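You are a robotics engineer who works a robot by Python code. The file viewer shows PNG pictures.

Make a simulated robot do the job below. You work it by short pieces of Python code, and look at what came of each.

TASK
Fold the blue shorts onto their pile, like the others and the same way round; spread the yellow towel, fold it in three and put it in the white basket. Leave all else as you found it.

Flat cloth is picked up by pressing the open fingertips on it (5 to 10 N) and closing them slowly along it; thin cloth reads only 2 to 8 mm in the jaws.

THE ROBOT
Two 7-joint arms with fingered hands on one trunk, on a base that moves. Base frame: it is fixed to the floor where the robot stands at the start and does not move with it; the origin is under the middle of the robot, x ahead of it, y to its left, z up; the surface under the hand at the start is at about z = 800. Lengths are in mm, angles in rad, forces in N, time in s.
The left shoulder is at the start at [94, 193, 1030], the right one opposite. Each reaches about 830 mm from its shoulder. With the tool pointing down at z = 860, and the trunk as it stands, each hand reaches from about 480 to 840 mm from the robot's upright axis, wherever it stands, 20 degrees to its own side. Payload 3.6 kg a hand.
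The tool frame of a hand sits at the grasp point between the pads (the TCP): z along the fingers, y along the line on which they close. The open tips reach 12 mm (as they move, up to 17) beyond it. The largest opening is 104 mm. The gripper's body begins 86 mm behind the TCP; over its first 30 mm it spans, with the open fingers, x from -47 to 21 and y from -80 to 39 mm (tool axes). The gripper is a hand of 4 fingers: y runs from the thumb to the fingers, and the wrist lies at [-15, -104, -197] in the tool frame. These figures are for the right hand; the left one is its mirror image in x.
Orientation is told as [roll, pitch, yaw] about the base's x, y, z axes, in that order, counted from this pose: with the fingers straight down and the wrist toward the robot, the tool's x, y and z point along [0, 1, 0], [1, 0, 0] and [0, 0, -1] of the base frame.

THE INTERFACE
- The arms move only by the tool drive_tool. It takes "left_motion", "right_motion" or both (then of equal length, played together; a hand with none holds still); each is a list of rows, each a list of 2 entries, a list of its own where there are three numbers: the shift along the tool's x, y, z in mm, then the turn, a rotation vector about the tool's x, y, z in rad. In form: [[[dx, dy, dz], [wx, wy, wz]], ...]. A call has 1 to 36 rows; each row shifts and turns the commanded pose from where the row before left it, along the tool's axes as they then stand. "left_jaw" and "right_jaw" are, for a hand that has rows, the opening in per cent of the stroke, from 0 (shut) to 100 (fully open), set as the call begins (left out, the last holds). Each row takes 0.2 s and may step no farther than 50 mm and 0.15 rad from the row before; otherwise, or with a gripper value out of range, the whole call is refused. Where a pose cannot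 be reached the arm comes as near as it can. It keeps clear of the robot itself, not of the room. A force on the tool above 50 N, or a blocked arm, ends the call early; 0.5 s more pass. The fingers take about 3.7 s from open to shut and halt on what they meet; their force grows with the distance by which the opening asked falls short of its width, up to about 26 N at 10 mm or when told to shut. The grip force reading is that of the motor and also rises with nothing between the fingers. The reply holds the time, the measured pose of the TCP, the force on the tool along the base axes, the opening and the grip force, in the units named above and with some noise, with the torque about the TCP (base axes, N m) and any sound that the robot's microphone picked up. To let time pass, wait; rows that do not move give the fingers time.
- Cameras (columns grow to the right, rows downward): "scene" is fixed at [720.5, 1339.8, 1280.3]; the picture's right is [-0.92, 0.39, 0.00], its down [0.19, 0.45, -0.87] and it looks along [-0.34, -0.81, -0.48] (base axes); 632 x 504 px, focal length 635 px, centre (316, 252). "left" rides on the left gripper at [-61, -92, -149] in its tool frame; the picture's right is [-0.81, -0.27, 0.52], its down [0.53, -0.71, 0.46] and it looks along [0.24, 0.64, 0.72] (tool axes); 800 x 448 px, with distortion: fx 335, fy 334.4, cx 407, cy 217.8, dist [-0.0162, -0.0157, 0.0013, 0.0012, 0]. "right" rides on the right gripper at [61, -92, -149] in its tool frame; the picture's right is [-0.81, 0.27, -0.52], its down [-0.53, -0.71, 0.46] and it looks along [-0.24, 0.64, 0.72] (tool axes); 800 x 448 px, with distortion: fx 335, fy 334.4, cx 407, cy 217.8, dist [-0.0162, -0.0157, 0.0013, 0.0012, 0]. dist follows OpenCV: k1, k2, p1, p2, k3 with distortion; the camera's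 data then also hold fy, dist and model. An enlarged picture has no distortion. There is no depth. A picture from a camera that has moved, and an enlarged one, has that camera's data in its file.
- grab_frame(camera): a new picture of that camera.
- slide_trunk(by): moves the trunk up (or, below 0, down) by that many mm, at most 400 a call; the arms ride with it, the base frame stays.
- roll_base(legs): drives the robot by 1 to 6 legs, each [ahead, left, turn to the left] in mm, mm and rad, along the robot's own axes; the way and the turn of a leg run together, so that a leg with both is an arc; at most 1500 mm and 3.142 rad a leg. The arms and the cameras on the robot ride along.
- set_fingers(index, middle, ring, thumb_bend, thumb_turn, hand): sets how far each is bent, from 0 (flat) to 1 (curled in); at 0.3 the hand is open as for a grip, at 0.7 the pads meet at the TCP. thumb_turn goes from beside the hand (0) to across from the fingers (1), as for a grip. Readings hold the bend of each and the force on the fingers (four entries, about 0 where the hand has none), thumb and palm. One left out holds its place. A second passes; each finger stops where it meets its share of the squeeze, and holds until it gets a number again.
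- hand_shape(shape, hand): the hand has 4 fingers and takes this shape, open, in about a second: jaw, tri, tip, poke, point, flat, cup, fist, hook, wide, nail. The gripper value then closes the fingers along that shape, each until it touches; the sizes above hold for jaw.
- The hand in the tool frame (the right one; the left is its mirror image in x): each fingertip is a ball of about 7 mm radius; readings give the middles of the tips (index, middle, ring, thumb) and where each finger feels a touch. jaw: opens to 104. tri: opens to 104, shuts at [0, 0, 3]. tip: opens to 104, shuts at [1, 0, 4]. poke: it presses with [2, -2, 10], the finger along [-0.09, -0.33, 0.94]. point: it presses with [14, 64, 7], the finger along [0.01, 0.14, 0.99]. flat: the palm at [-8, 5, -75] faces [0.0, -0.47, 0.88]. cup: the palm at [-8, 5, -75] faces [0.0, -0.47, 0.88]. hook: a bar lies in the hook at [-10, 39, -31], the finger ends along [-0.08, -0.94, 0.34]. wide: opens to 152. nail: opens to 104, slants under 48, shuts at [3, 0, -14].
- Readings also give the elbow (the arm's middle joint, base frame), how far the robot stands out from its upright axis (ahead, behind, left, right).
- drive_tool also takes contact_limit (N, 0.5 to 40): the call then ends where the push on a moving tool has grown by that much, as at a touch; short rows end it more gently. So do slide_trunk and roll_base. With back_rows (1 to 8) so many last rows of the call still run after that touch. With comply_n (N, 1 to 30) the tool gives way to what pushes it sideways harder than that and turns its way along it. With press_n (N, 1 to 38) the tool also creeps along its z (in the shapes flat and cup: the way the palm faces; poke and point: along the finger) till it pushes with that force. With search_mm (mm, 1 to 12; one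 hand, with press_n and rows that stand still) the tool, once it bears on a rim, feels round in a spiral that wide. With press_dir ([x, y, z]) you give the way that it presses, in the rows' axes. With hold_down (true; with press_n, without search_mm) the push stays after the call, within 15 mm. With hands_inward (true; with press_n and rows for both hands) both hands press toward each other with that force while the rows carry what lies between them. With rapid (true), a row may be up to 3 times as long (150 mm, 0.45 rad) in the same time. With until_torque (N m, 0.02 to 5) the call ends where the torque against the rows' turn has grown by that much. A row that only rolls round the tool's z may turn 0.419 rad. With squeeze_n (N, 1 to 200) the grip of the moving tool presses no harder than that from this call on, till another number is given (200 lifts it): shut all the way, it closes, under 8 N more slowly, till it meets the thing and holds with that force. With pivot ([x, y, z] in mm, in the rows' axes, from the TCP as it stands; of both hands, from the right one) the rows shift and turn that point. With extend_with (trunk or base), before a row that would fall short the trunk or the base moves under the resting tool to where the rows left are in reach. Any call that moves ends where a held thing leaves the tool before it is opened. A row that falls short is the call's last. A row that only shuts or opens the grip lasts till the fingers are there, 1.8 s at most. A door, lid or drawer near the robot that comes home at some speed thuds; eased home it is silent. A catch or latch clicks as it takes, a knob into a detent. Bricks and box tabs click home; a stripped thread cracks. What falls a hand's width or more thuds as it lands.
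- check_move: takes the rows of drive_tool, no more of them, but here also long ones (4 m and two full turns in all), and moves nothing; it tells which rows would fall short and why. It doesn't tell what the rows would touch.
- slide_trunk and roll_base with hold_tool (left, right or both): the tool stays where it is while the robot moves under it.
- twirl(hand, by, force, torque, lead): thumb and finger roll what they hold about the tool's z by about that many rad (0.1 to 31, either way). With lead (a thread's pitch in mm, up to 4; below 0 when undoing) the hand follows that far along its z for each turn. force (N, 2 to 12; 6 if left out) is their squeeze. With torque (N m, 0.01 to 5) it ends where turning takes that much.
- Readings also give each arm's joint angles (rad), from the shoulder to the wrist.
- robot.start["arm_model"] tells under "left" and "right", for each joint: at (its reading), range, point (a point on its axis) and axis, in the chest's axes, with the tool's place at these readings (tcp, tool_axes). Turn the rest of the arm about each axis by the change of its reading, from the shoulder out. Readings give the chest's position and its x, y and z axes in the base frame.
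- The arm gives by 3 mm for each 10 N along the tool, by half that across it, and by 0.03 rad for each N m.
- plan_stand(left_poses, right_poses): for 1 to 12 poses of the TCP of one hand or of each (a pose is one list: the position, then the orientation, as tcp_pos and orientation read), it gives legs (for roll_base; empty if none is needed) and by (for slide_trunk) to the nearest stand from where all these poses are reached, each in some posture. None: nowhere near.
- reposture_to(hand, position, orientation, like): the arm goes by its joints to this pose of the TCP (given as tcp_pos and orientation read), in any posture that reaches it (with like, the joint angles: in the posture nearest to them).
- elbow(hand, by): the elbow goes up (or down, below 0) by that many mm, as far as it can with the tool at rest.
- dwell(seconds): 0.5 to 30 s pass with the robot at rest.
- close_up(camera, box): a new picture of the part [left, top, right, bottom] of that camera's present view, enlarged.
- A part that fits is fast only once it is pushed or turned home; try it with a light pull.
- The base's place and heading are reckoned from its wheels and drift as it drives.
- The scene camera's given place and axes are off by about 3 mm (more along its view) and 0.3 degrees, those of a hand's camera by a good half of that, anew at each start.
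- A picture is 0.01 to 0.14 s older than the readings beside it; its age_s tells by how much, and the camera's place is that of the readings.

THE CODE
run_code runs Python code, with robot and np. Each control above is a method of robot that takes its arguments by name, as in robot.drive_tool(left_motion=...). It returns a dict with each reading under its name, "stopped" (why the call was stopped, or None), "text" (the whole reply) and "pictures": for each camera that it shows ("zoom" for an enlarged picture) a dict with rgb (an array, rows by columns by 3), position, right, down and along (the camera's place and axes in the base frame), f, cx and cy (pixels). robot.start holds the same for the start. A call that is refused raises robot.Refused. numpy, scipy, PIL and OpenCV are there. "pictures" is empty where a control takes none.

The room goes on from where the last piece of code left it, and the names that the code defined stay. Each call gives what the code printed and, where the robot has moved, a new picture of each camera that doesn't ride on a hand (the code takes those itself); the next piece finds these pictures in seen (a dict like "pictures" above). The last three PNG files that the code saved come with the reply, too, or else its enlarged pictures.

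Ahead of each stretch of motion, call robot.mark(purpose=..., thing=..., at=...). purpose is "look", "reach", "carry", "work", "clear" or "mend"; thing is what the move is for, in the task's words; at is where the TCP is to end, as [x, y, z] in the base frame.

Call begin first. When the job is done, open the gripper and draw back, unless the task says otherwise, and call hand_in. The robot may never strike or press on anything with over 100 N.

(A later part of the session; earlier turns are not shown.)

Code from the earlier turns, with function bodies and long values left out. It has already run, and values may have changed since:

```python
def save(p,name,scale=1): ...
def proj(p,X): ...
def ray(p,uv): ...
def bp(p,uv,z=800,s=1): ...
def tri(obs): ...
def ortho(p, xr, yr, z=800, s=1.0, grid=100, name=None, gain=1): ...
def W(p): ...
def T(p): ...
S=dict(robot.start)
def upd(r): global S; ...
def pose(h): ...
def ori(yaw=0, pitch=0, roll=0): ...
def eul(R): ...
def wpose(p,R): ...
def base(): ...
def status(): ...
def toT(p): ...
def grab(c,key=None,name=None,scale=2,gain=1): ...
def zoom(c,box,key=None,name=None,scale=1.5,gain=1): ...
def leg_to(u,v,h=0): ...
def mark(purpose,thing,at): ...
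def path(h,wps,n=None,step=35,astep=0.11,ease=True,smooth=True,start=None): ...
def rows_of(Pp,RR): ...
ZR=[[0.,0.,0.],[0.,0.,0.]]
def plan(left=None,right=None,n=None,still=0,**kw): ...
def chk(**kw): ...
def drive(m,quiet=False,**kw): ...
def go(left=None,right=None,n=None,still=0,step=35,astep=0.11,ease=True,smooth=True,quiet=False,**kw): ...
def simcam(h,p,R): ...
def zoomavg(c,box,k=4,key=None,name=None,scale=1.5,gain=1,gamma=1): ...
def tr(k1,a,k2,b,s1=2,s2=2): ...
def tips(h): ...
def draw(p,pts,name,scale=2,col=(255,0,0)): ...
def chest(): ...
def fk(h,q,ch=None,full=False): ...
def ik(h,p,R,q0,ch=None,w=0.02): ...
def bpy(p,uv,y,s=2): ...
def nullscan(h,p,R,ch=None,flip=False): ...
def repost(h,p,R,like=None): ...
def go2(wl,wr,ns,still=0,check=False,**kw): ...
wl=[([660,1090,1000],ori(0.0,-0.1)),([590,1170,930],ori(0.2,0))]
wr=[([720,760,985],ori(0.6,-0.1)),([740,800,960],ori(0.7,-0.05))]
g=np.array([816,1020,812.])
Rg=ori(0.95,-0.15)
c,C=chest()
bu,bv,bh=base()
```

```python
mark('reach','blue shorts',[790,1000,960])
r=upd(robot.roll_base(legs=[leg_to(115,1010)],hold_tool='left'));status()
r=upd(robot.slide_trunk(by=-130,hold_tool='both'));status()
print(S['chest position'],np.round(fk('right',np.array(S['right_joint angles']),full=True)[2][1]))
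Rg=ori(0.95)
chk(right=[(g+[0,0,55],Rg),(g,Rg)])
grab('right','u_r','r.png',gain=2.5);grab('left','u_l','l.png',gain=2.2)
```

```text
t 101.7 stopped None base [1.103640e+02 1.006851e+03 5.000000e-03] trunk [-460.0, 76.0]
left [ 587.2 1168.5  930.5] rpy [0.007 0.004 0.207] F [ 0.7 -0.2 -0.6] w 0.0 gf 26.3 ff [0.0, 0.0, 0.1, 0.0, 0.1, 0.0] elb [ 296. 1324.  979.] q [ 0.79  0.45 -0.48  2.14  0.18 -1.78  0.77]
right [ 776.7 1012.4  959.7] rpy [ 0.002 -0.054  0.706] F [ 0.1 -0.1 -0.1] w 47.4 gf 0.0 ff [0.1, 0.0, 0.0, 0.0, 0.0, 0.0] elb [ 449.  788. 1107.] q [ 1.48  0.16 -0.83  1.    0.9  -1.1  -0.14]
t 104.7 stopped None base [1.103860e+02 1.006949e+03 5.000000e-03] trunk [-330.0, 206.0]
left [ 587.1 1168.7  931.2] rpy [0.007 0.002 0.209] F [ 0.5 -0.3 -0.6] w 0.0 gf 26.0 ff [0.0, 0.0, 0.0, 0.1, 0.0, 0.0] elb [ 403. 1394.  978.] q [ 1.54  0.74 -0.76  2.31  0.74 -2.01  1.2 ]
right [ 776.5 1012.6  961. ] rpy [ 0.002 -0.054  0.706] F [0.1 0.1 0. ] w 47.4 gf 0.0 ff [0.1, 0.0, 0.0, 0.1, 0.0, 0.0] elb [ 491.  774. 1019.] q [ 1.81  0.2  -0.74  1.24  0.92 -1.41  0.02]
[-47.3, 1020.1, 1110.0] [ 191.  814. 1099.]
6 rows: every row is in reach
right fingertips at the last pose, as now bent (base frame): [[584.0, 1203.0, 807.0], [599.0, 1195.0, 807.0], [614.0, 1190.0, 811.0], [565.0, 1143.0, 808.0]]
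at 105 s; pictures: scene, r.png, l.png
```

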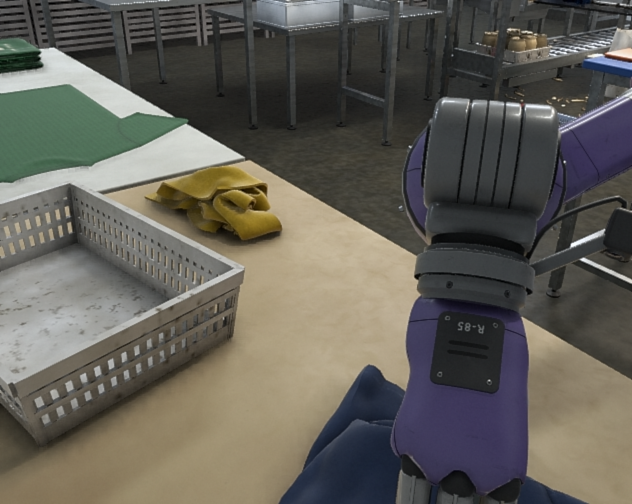

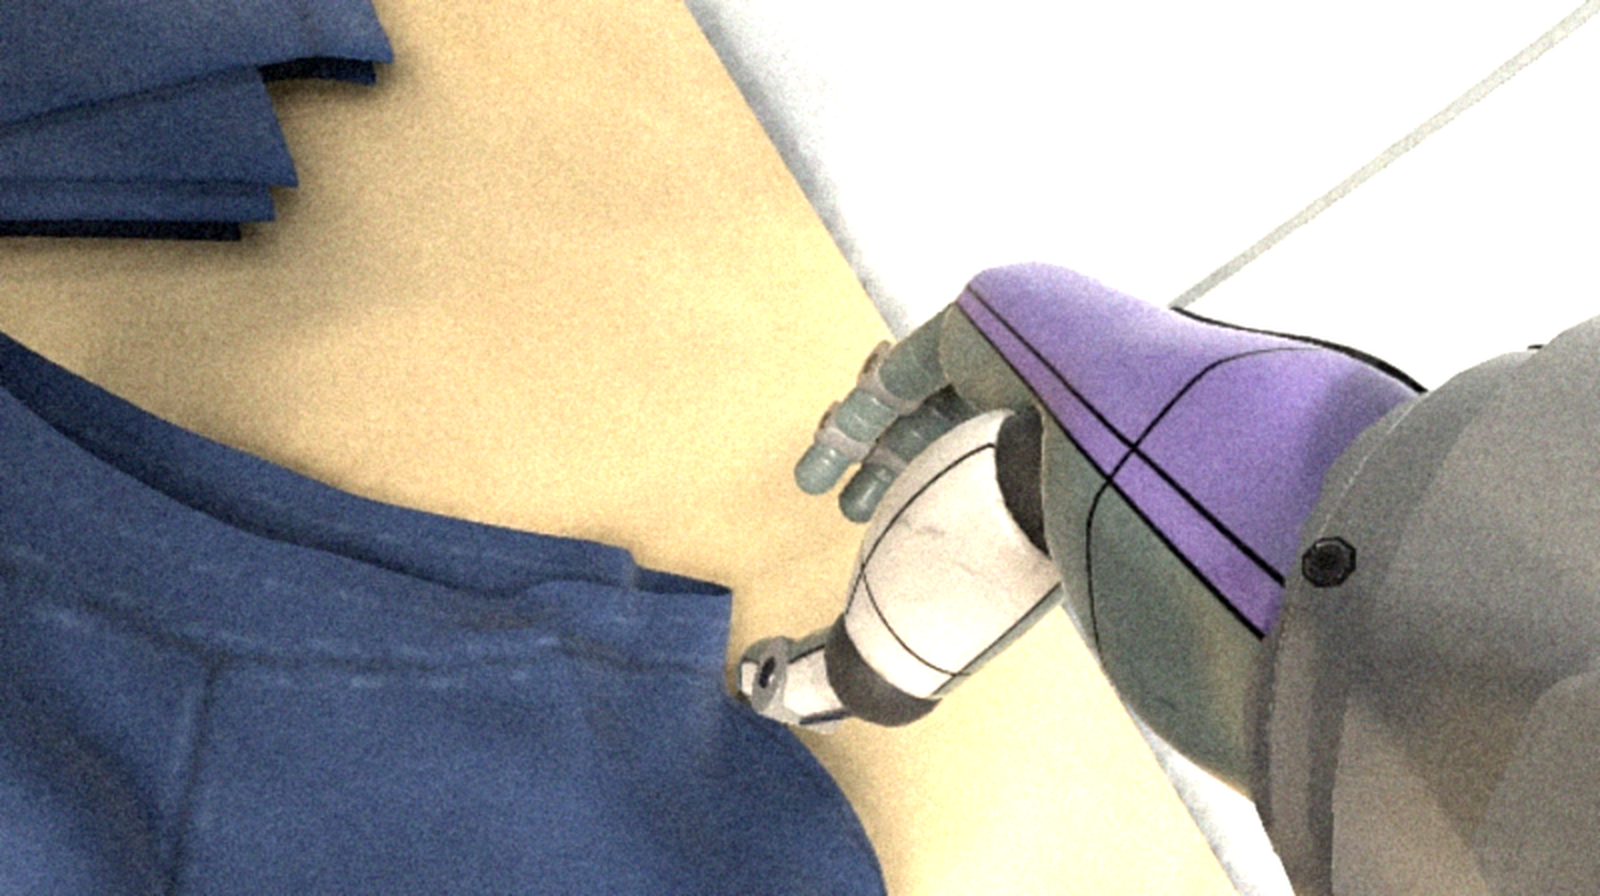

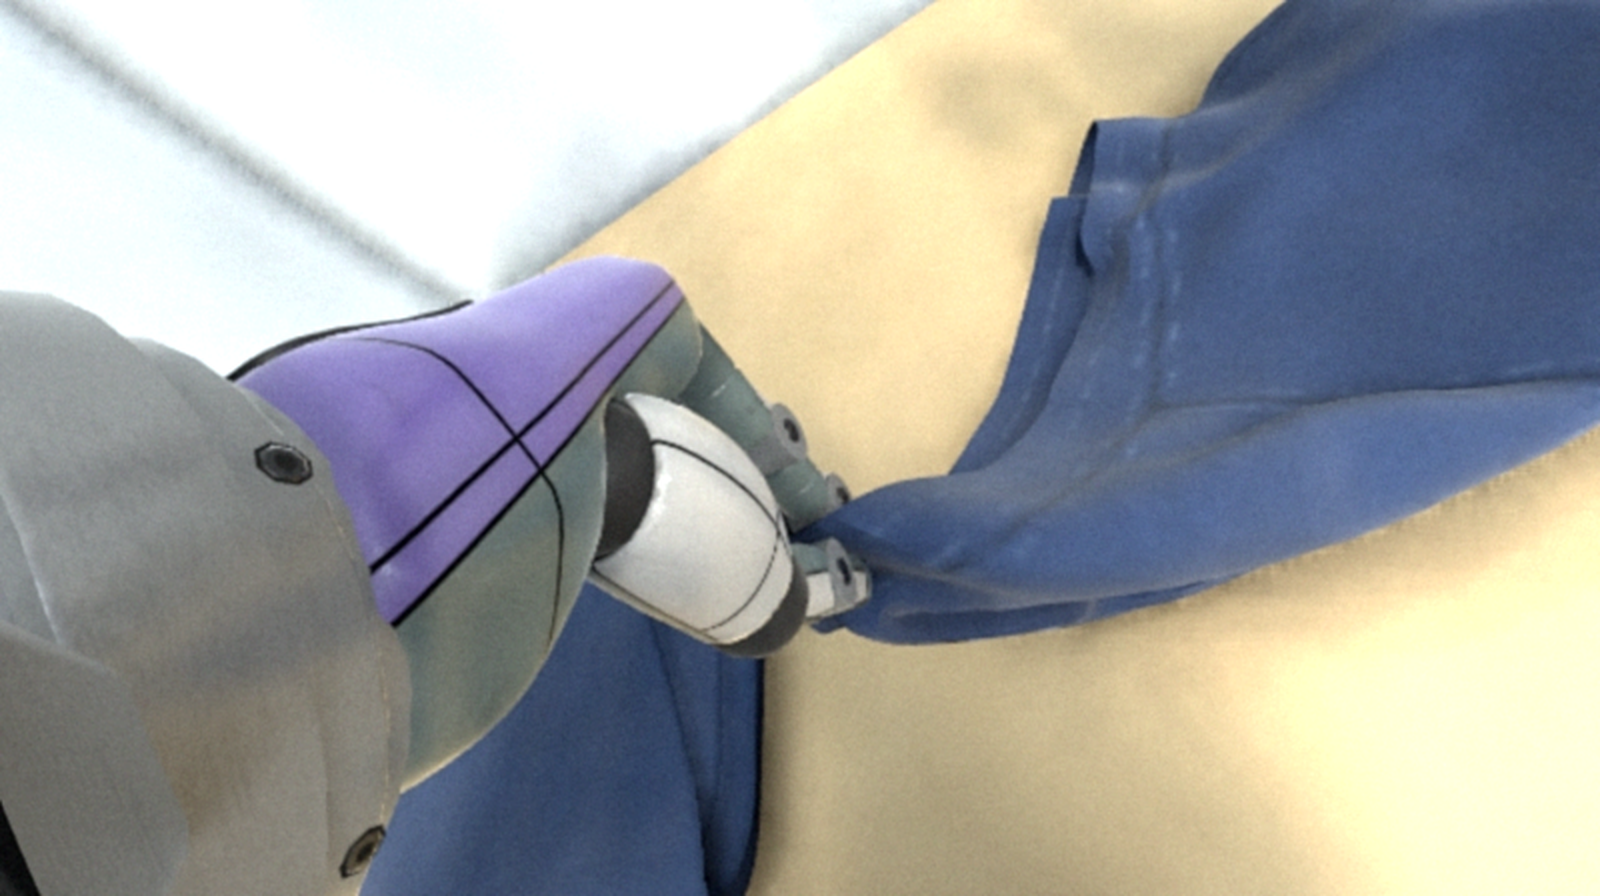

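```python
c1=np.array(tr('u_r',(731,591),'u_l',(1095,122))[0]);c2=np.array(tr('u_r',(727,692),'u_l',(1185,115))[0]);c3=np.array(tr('u_r',(628,549),'u_l',(1052,198))[0]);print(c1,c2,c3)
Rg=ori(0.95);yv=Rg[:,1];xv=Rg[:,0]
g=c1-20*yv+15*xv;g[2]=824;print(g)
def touch(h,g,Rg,dz=22,lim=4):
    kw={h:[(np.array(g)-[0,0,dz],Rg)]}
    go(step=4,contact_limit=lim,ease=False,quiet=True,**kw);print('touch',np.round(pose(h)[0],1),np.round(T(S[h+'_ft_force']),1))
mark('reach','blue shorts',g-[0,0,10])
go(right=[(g+[0,0,50],Rg),(g,Rg)],step=28,quiet=True)
touch('right',g,Rg)
drive({'right_motion':[ZR]*3},right_jaw=0,press_n=4)
print(S['right_fingertips'])
grab('right','v_r','r.png',gain=2.5);grab('left','v_l','l.png',gain=2.2)
```

```text
[ 839. 1031.  820.] [822. 991. 809.] [ 797. 1067.  822.]
[ 815.16510564 1023.45693625  824.        ]
["stopped in row 5 (right hand): the force on the tool changed by as much as was asked; the commanded pose now lies on the row's line, as far along as the tool got"]
touch [ 815.3 1023.9  813.6] [0.  0.  1.1]
t 111.6 stopped None base [1.103860e+02 1.006949e+03 5.000000e-03] trunk [-331.0, 205.0]
left [ 586.9 1168.7  930.6] rpy [0.007 0.004 0.207] F [ 0.5 -0.2 -0.6] w 0.0 gf 26.1 ff [0.0, 0.0, 0.1, 0.0, 0.0, 0.0] elb [ 402. 1394.  978.] q [ 1.54  0.74 -0.76  2.31  0.74 -2.01  1.2 ]
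right [ 815.  1024.   814.7] rpy [ 0.002 -0.005  0.954] F [ 0.6 -0.9  4.3] w 0.0 gf 25.9 ff [0.0, 0.0, 0.1, 0.0, 0.0, 0.0] elb [ 492.  841. 1013.] q [ 1.79 -0.02 -0.72  0.55  1.05 -1.11 -0.66]
[[6.8, 2.2, 4.2], [-9.1, 1.8, 3.0], [-27.7, -0.7, -0.3], [0.0, -12.0, 2.9]]
at 112 s; pictures: scene, r.png, l.png
```

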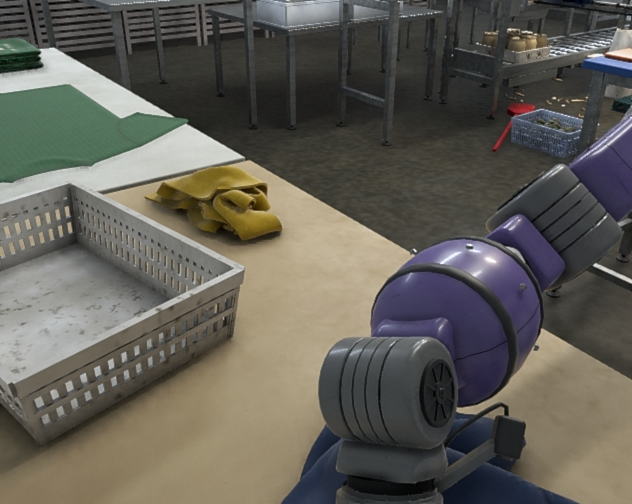

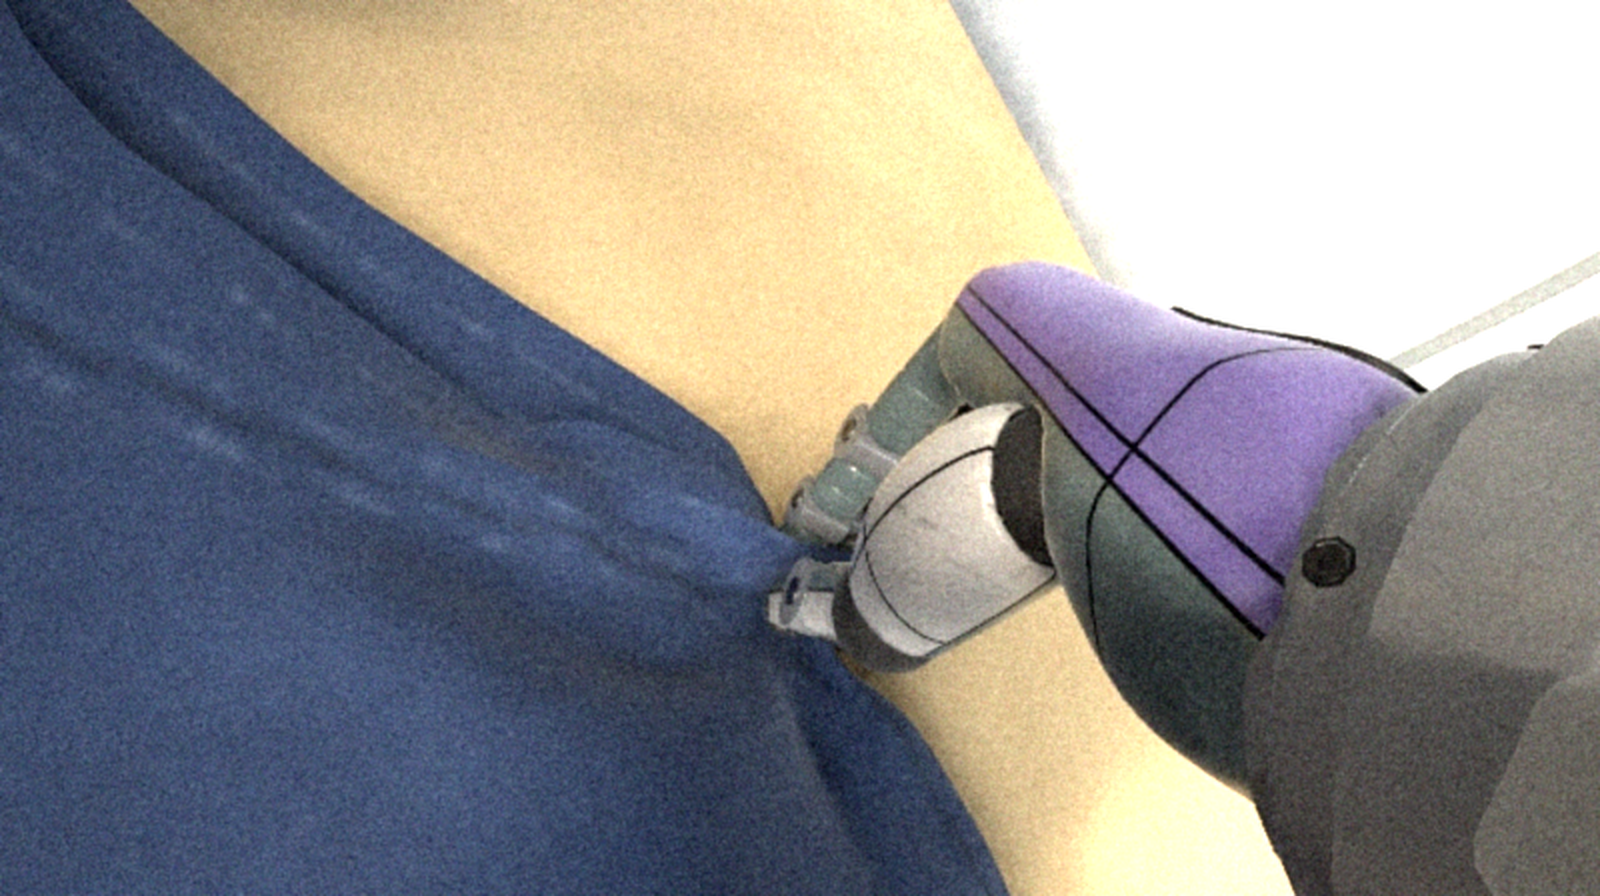

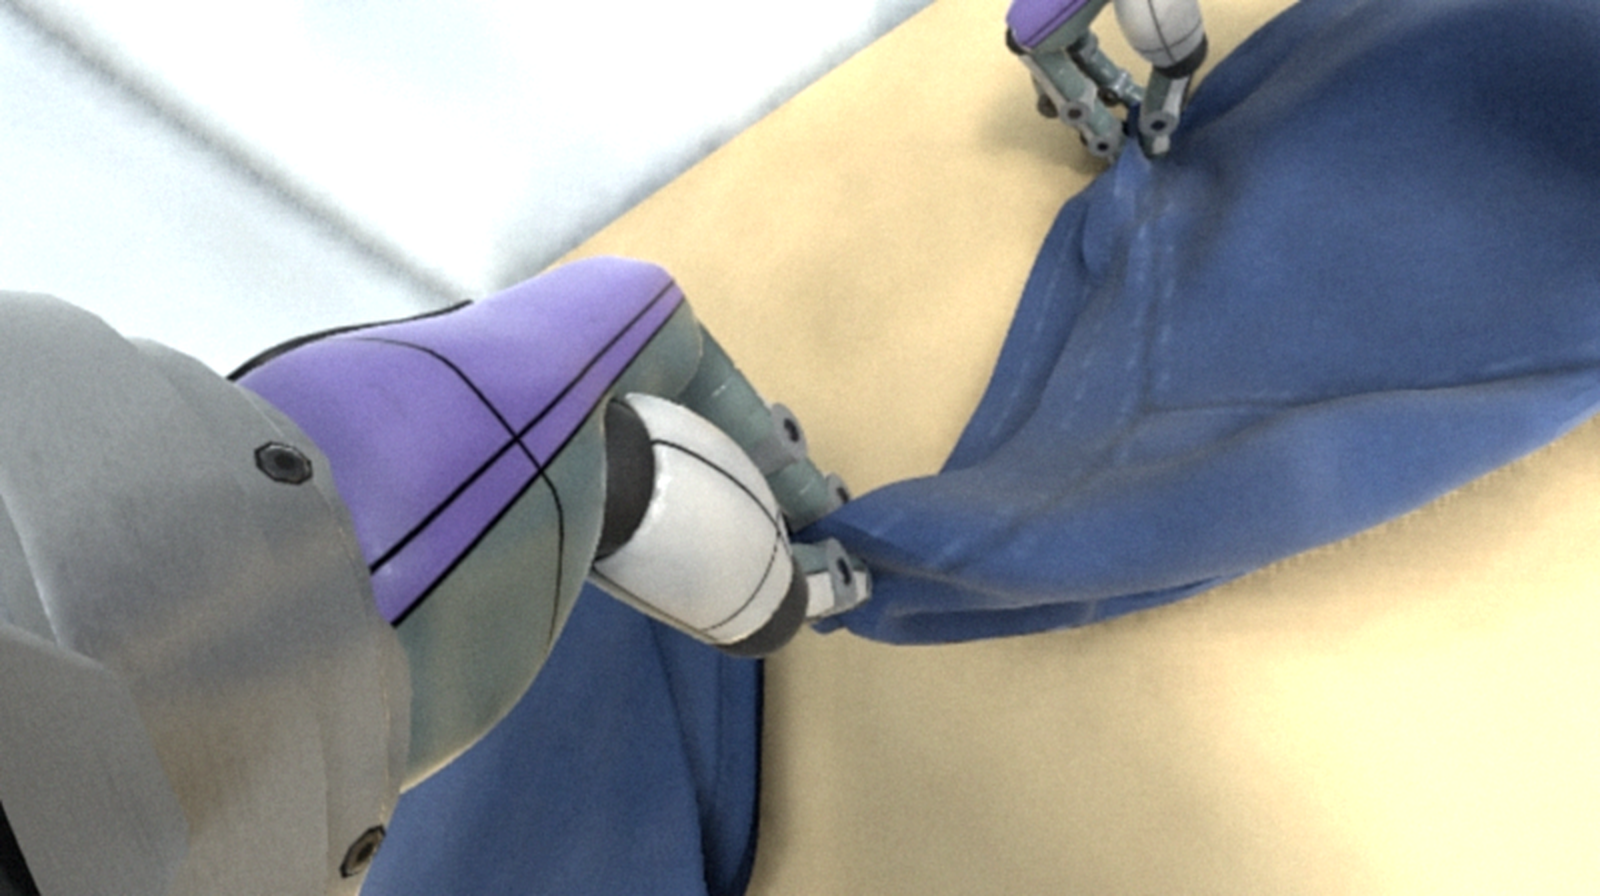

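```python
wl=[([600,1172,1000],ori(0.15,-0.05)),([640,1172,1080],ori(0.05,-0.15)),([660,1172,1150],ori(0,-0.25))]
wr=[([790,1000,920],ori(0.8,-0.05)),([715,900,1060],ori(0.4,-0.15)),([660,850,1150],ori(0,-0.25))]
mark('work','blue shorts',wr[-1][0])
go2(wl,wr,[5,6,5])
grab('right','w_r','r.png',gain=2.5);grab('left','w_l','l.png',gain=2.2)
```

```text
t 115.4 stopped None base [1.103860e+02 1.006949e+03 5.000000e-03] trunk [-331.0, 205.0]
left [ 660.  1171.6 1150.2] rpy [-0.002 -0.251  0.001] F [ 0.2 -0.8 -0.9] w 0.0 gf 25.6 ff [0.0, 0.1, 0.0, 0.1, 0.1, 0.1] elb [ 425. 1401. 1141.] q [ 2.25  0.78 -0.94  1.94  1.08 -1.76  0.94]
right [ 659.6  851.7 1148.1] rpy [-0.002 -0.25   0.001] F [ 0.1  0.4 -1.2] w 0.0 gf 26.2 ff [0.0, 0.0, 0.0, 0.0, 0.1, 0.1] elb [ 450.  637. 1112.] q [ 2.11  0.67 -0.75  1.96  0.95 -1.91  0.88]
at 116 s; pictures: scene, r.png, l.png
```

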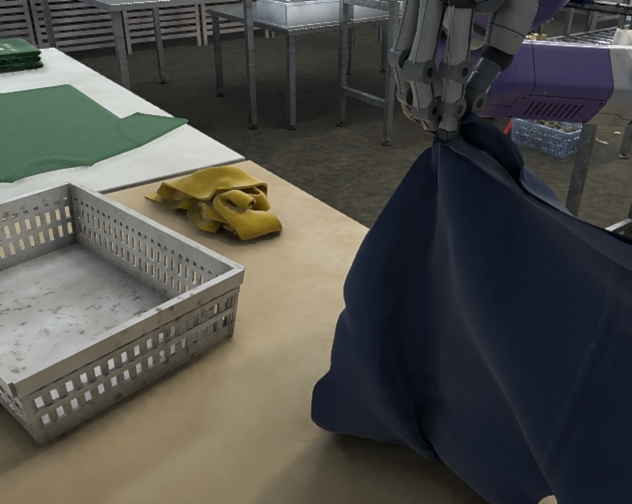

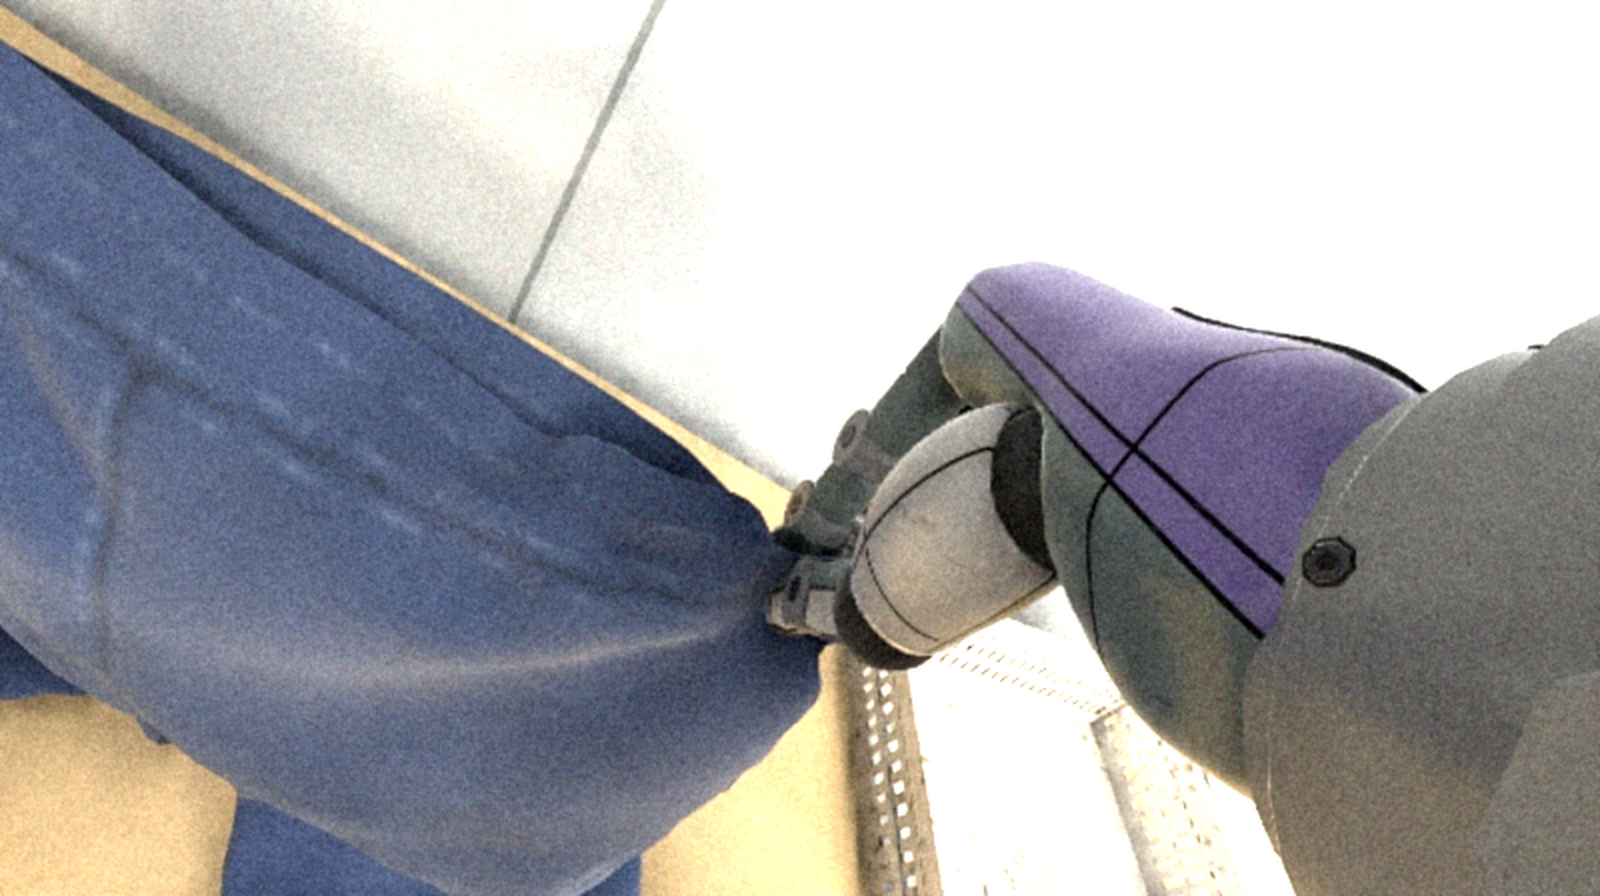

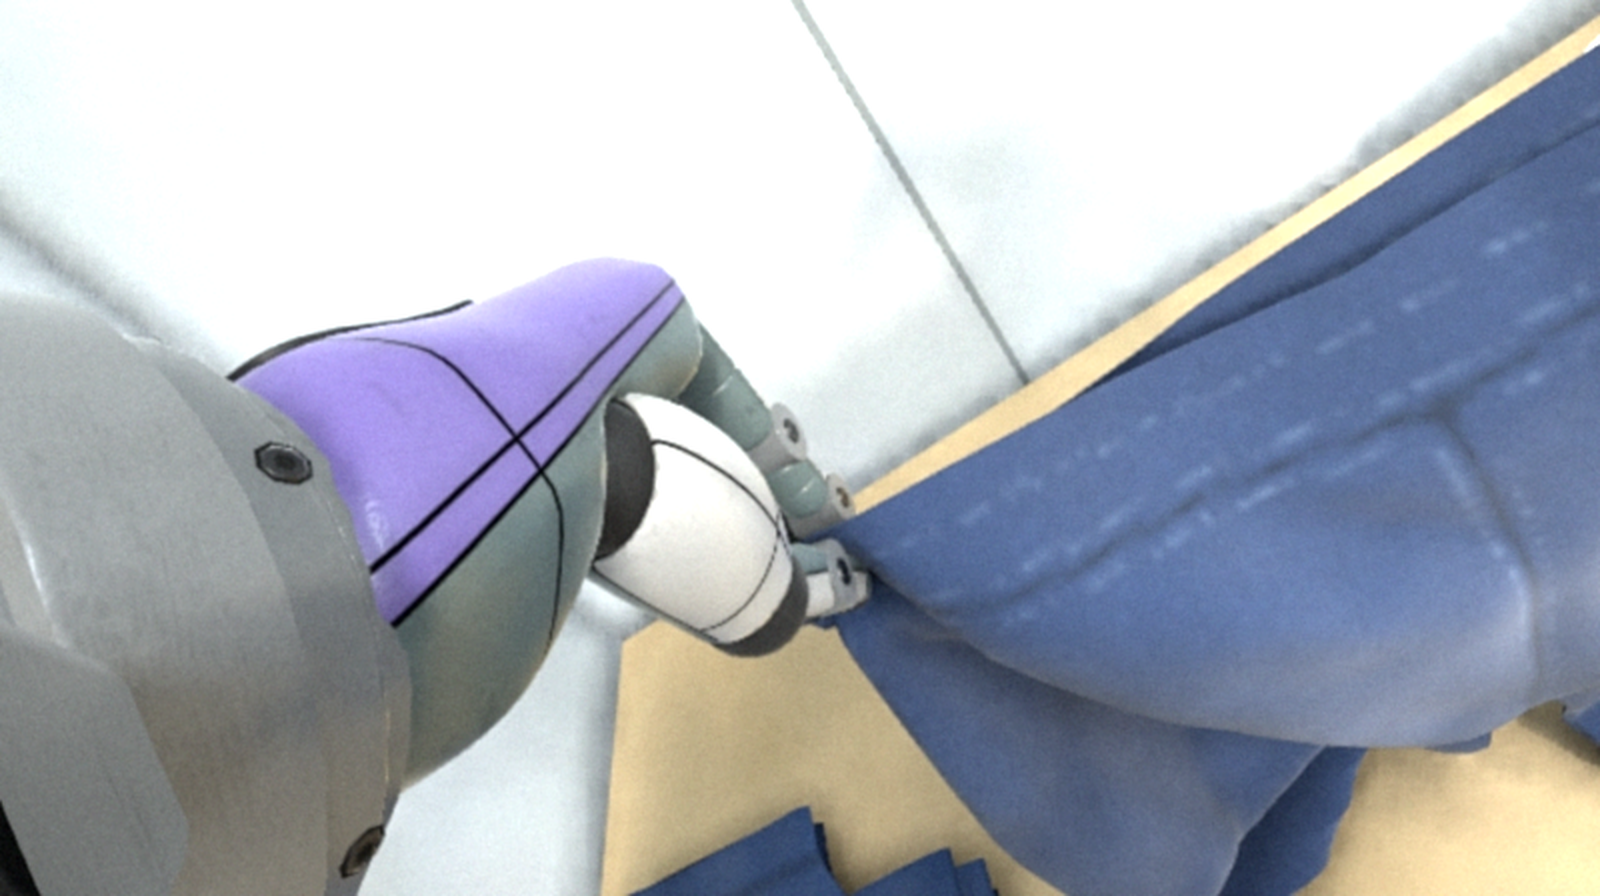

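```python
p=zoomavg('scene',[300,100,632,504],key='w_s',name='z1.png',scale=2,gain=4,k=6)
p=zoomavg('scene',[480,170,632,400],key='w_s2',name='z2.png',scale=2,gain=5,k=6)
```

```text
at 116 s; pictures: z1.png, z2.png
```

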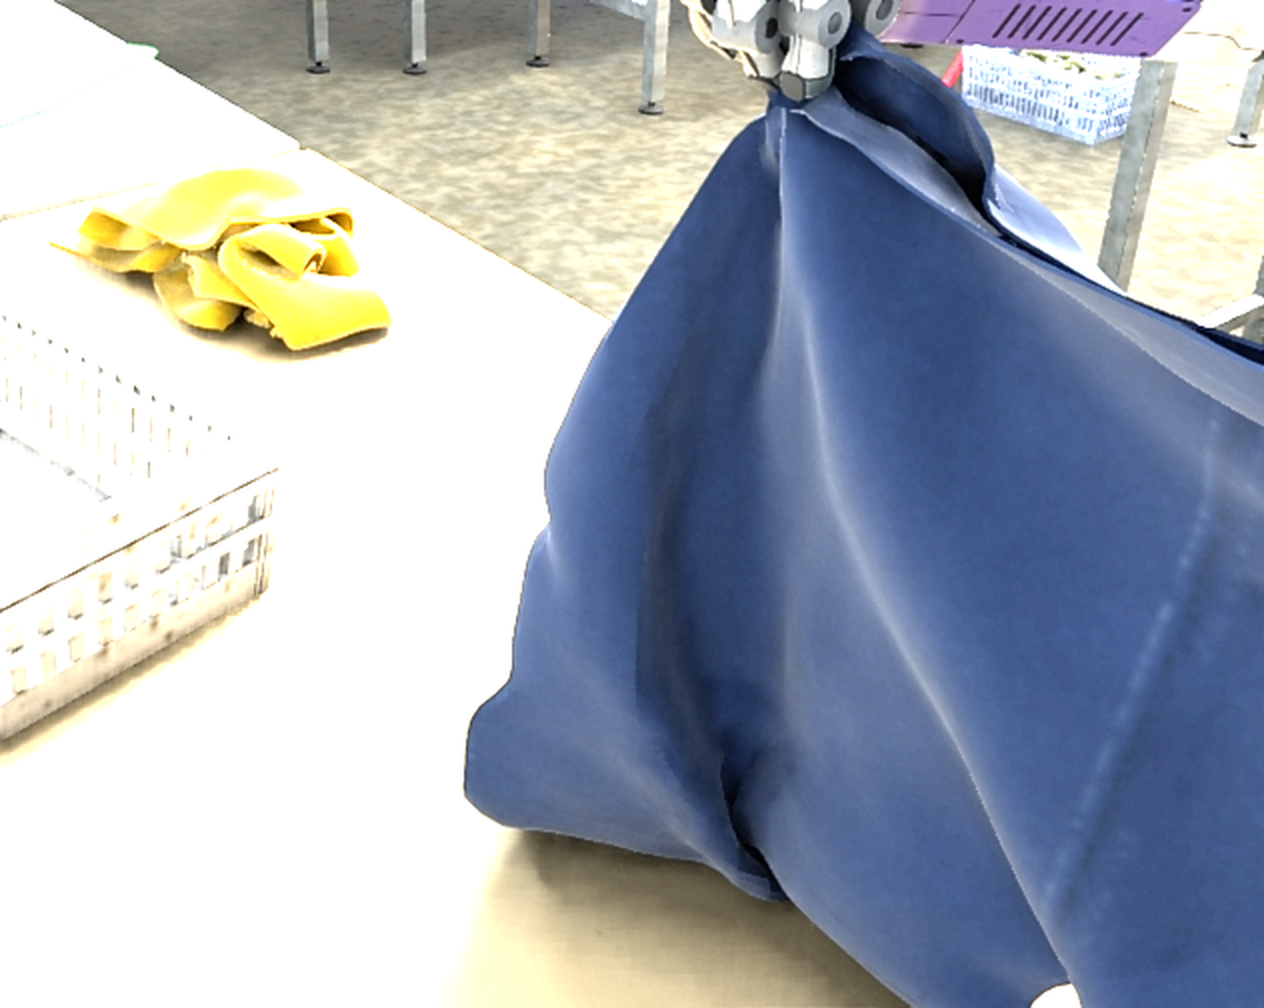

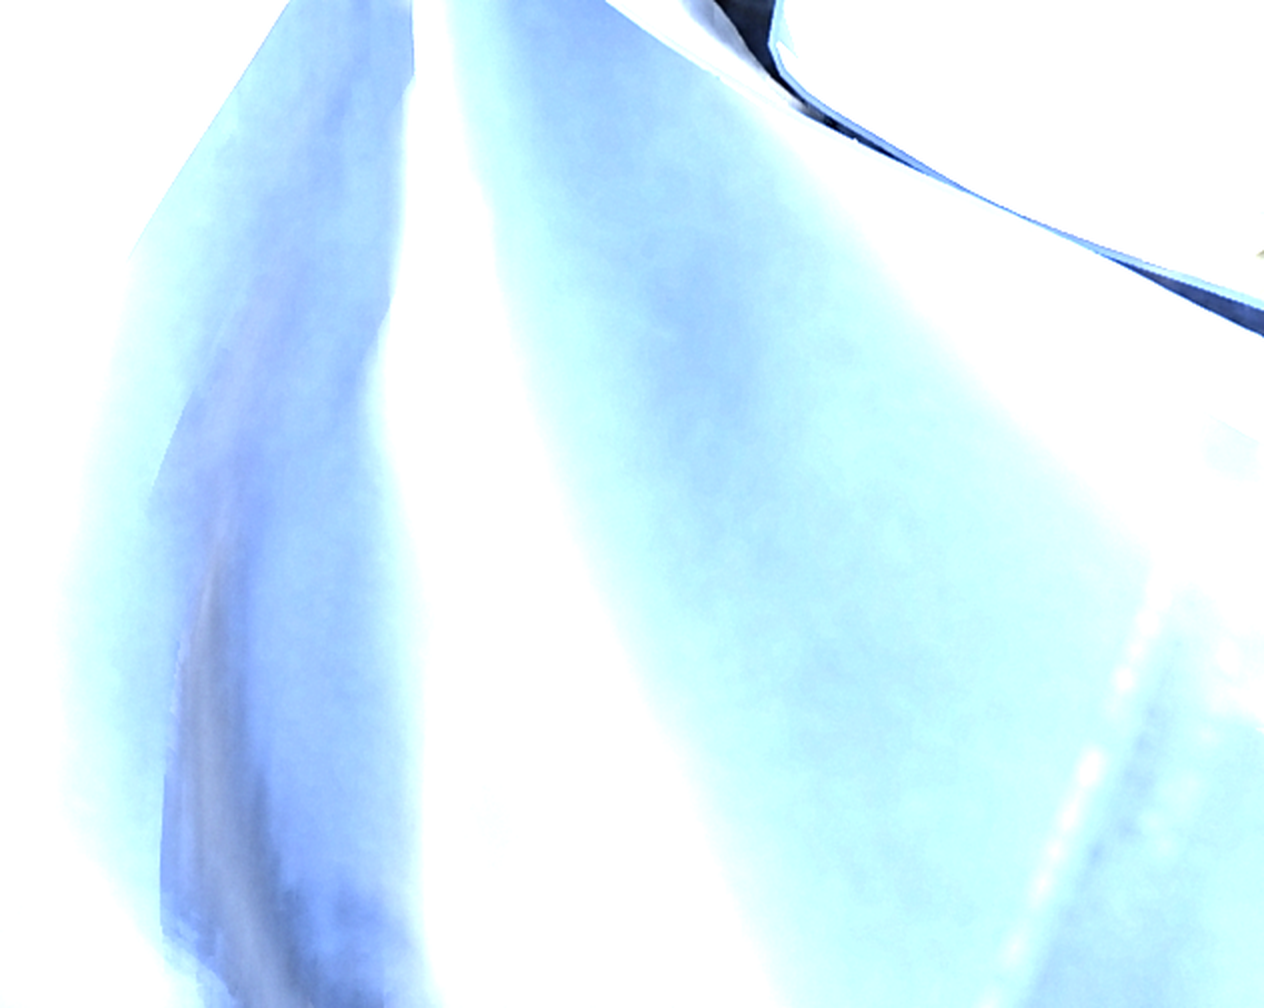

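```python
mark('work','blue shorts',[300,770,1150])
go2([([650,1178,1150],ori(0,-0.25))],[([650,843,1150],ori(0,-0.25))],[2],quiet=True)
print(np.round(T(S['left_ft_force']),1),np.round(T(S['right_ft_force']),1))
r=upd(robot.roll_base(legs=[leg_to(-245,935)]));status()
grab('right','x_r','r.png',gain=2.5);grab('left','x_l','l.png',gain=2.2)
```

```text
[ 0.1 -1.4 -1.4] [-0.   1.2 -1.4]
t 119.9 stopped None base [-2.28839e+02  9.35099e+02  8.00000e-03] trunk [-333.0, 203.0]
left [ 311.4 1105.7 1149.6] rpy [ 0.002 -0.248  0.001] F [ 0.1 -1.4 -0.7] w 0.0 gf 25.7 ff [0.0, 0.0, 0.1, 0.0, 0.0, 0.0] elb [  80. 1336. 1142.] q [ 2.23  0.81 -0.93  1.98  1.09 -1.77  0.95]
right [ 311.5  770.5 1150.4] rpy [-0.003 -0.25   0.003] F [ 0.1  1.1 -1.4] w 0.0 gf 25.9 ff [0.1, 0.1, 0.0, 0.0, 0.0, 0.1] elb [ 101.  550. 1121.] q [ 2.13  0.73 -0.78  1.99  1.01 -1.88  0.91]
at 121 s; pictures: scene, r.png, l.png
```

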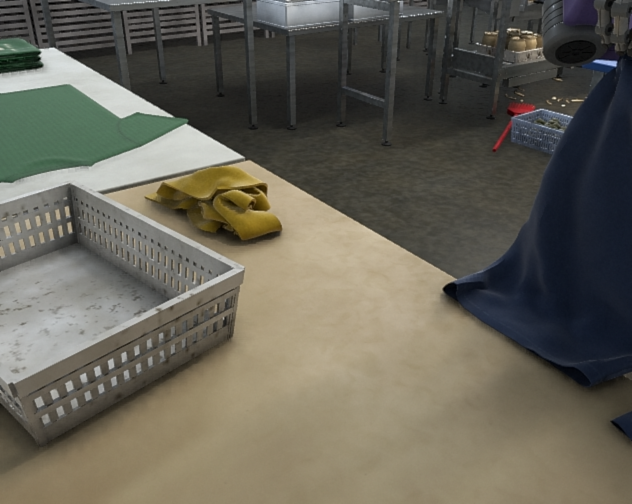

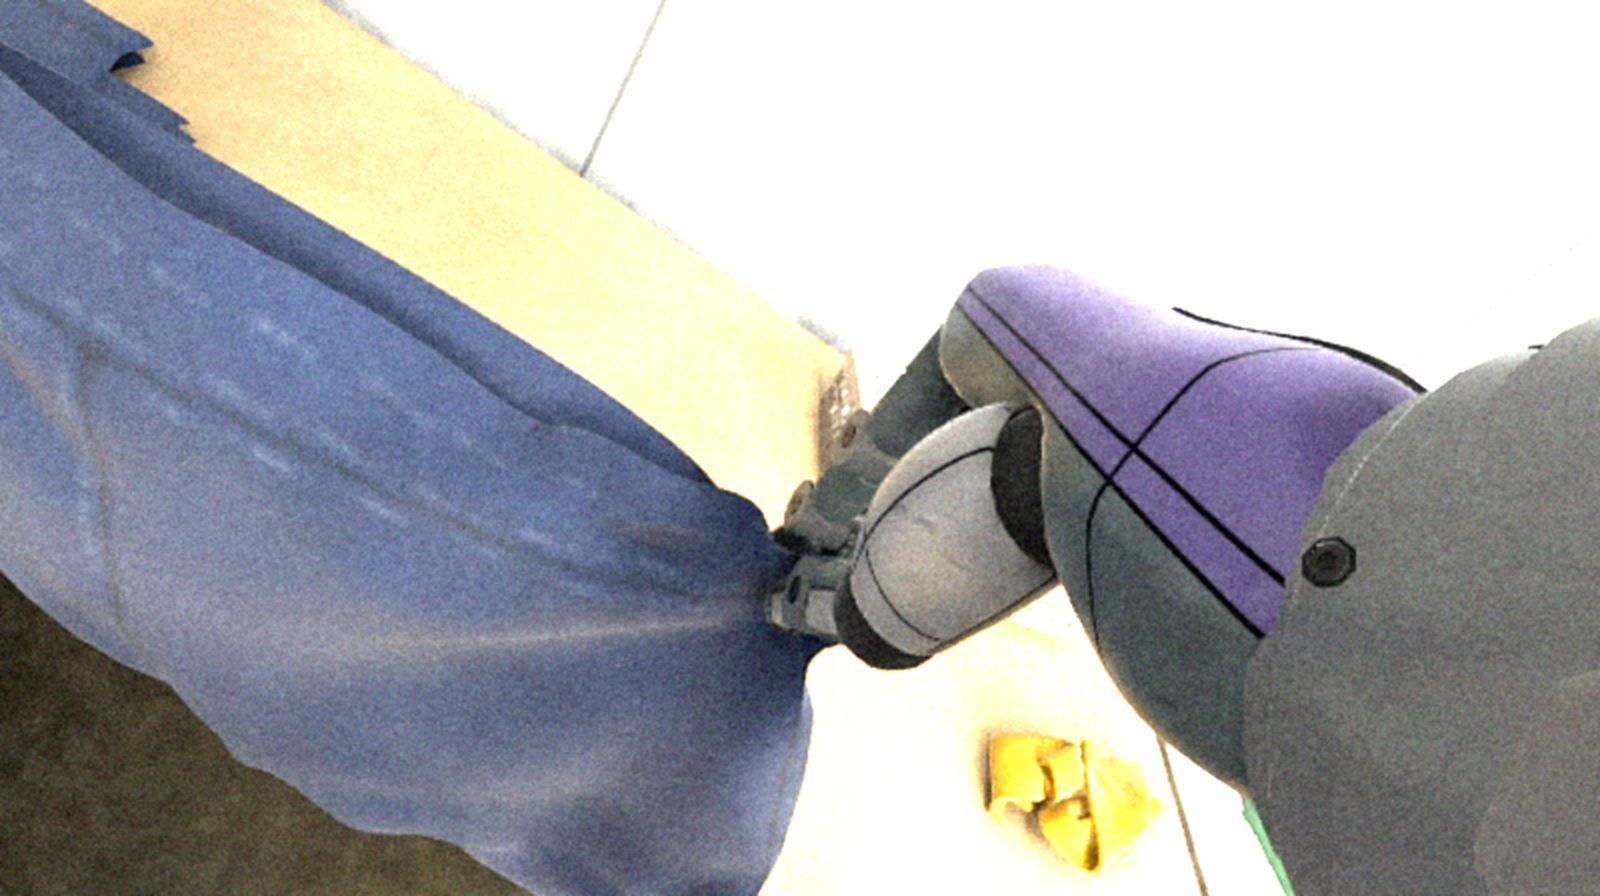

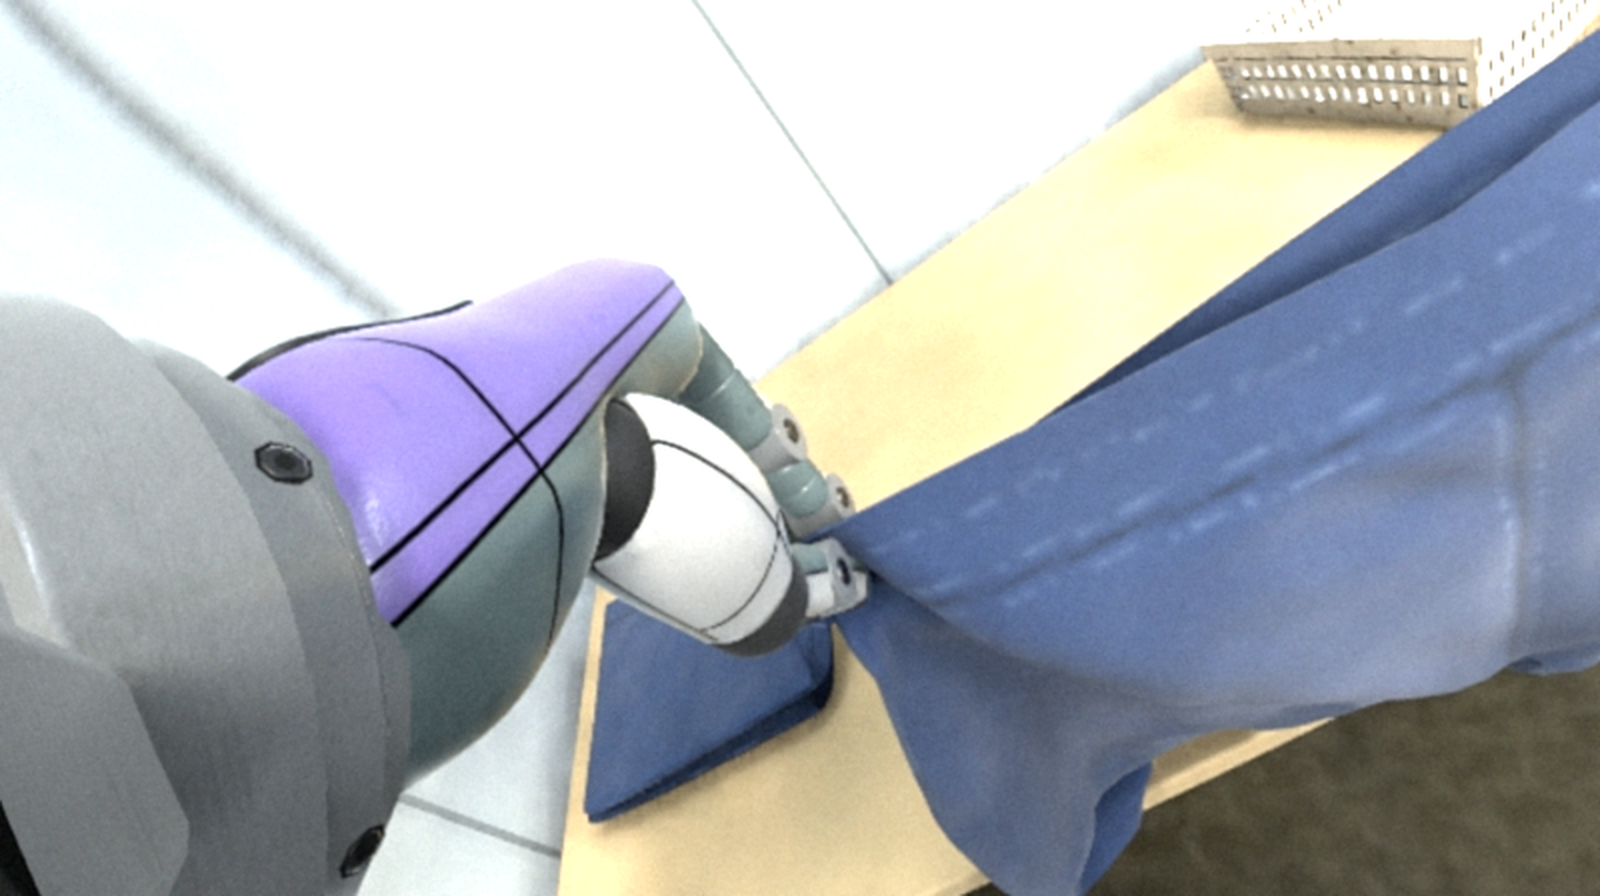

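```python
vL,vR=1103,768
wl=[([290,vL,1230],ori(0,-0.55)),([270,vL,1235],ori(0,-0.55))]
wr=[([290,vR,1230],ori(0,-0.55)),([270,vR,1235],ori(0,-0.55))]
mark('work','blue shorts',[275,vR,950])
go2(wl,wr,[4,3])
grab('scene','y_s','s.png',gain=2)
```

```text
t 122.6 stopped None base [-2.29153e+02  9.35066e+02  8.00000e-03] trunk [-333.0, 203.0]
left [ 270.2 1103.2 1234.8] rpy [-0.    -0.552  0.001] F [ 0.2 -1.4 -0.9] w 0.0 gf 26.7 ff [0.1, 0.0, 0.0, 0.0, 0.0, 0.0] elb [  64. 1346. 1170.] q [ 2.36  0.84 -0.84  2.16  1.02 -1.81  1.01]
right [ 270.   768.4 1234.4] rpy [-0.004 -0.546  0.005] F [-0.   0.7 -1.7] w 0.0 gf 25.6 ff [0.0, 0.0, 0.0, 0.1, 0.0, 0.0] elb [  63.  521. 1176.] q [ 2.4   0.86 -0.88  2.16  1.04 -1.79  1.03]
at 123 s; pictures: scene, s.png
```

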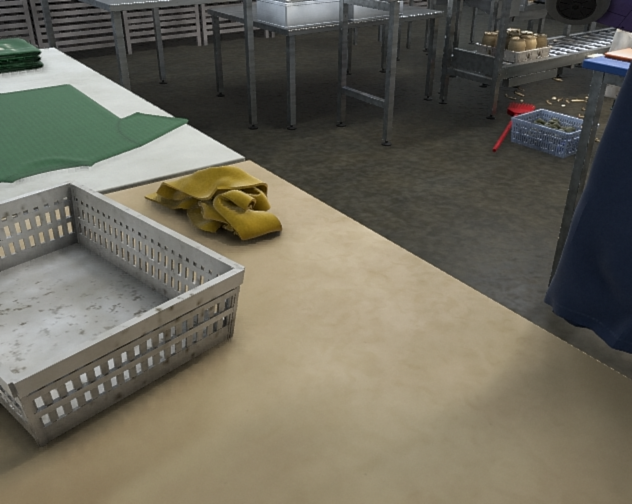

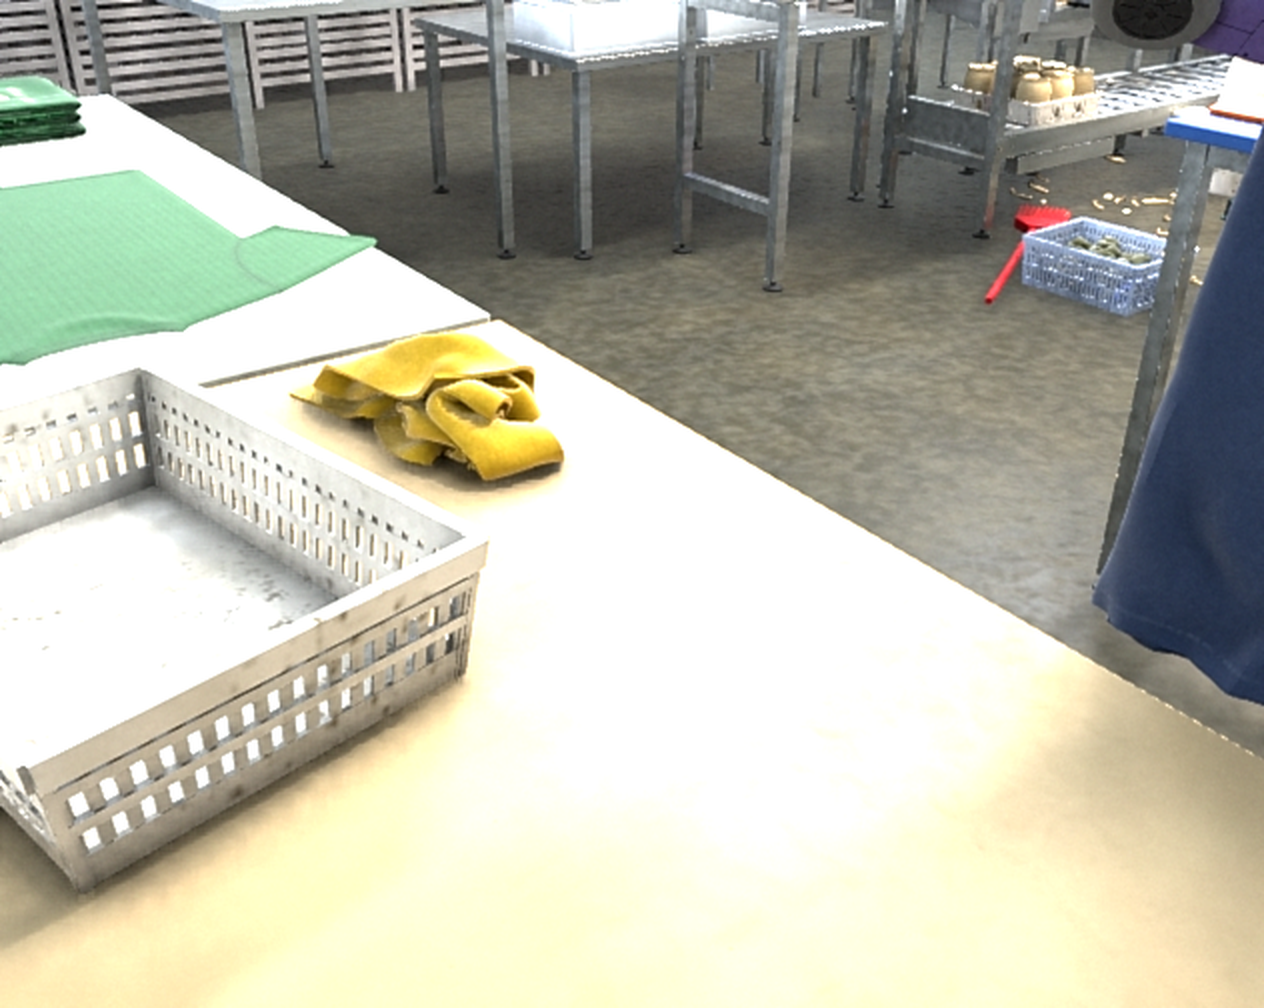

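```python
wl=[([270,vL,1080],ori(0,-0.25)),([285,vL,940],ori(0,-0.05))]
wr=[([270,vR,1080],ori(0,-0.25)),([285,vR,940],ori(0,-0.05))]
go2(wl,wr,[5,5])
grab('left','y_l','l.png',gain=2.2);grab('right','y_r','r.png',gain=2.5)
```

```text
t 128.4 stopped None base [-2.29175e+02  9.34969e+02  8.00000e-03] trunk [-333.0, 203.0]
left [ 283.7 1102.6  939.3] rpy [-0.    -0.047 -0.001] F [ 0.1 -0.8 -1. ] w 0.0 gf 25.9 ff [0.0, 0.0, 0.0, 0.0, 0.1, 0.0] elb [  45. 1366. 1051.] q [ 1.82  0.95 -1.09  2.21  0.91 -1.57  1.12]
right [285.9 769.  940.1] rpy [ 0.005 -0.056 -0.006] F [-0.1  0.7 -1.3] w 0.0 gf 26.1 ff [0.0, 0.0, 0.0, 0.0, 0.0, 0.0] elb [  49.  501. 1058.] q [ 1.86  0.96 -1.14  2.22  0.91 -1.55  1.15]
at 129 s; pictures: scene, l.png, r.png
```

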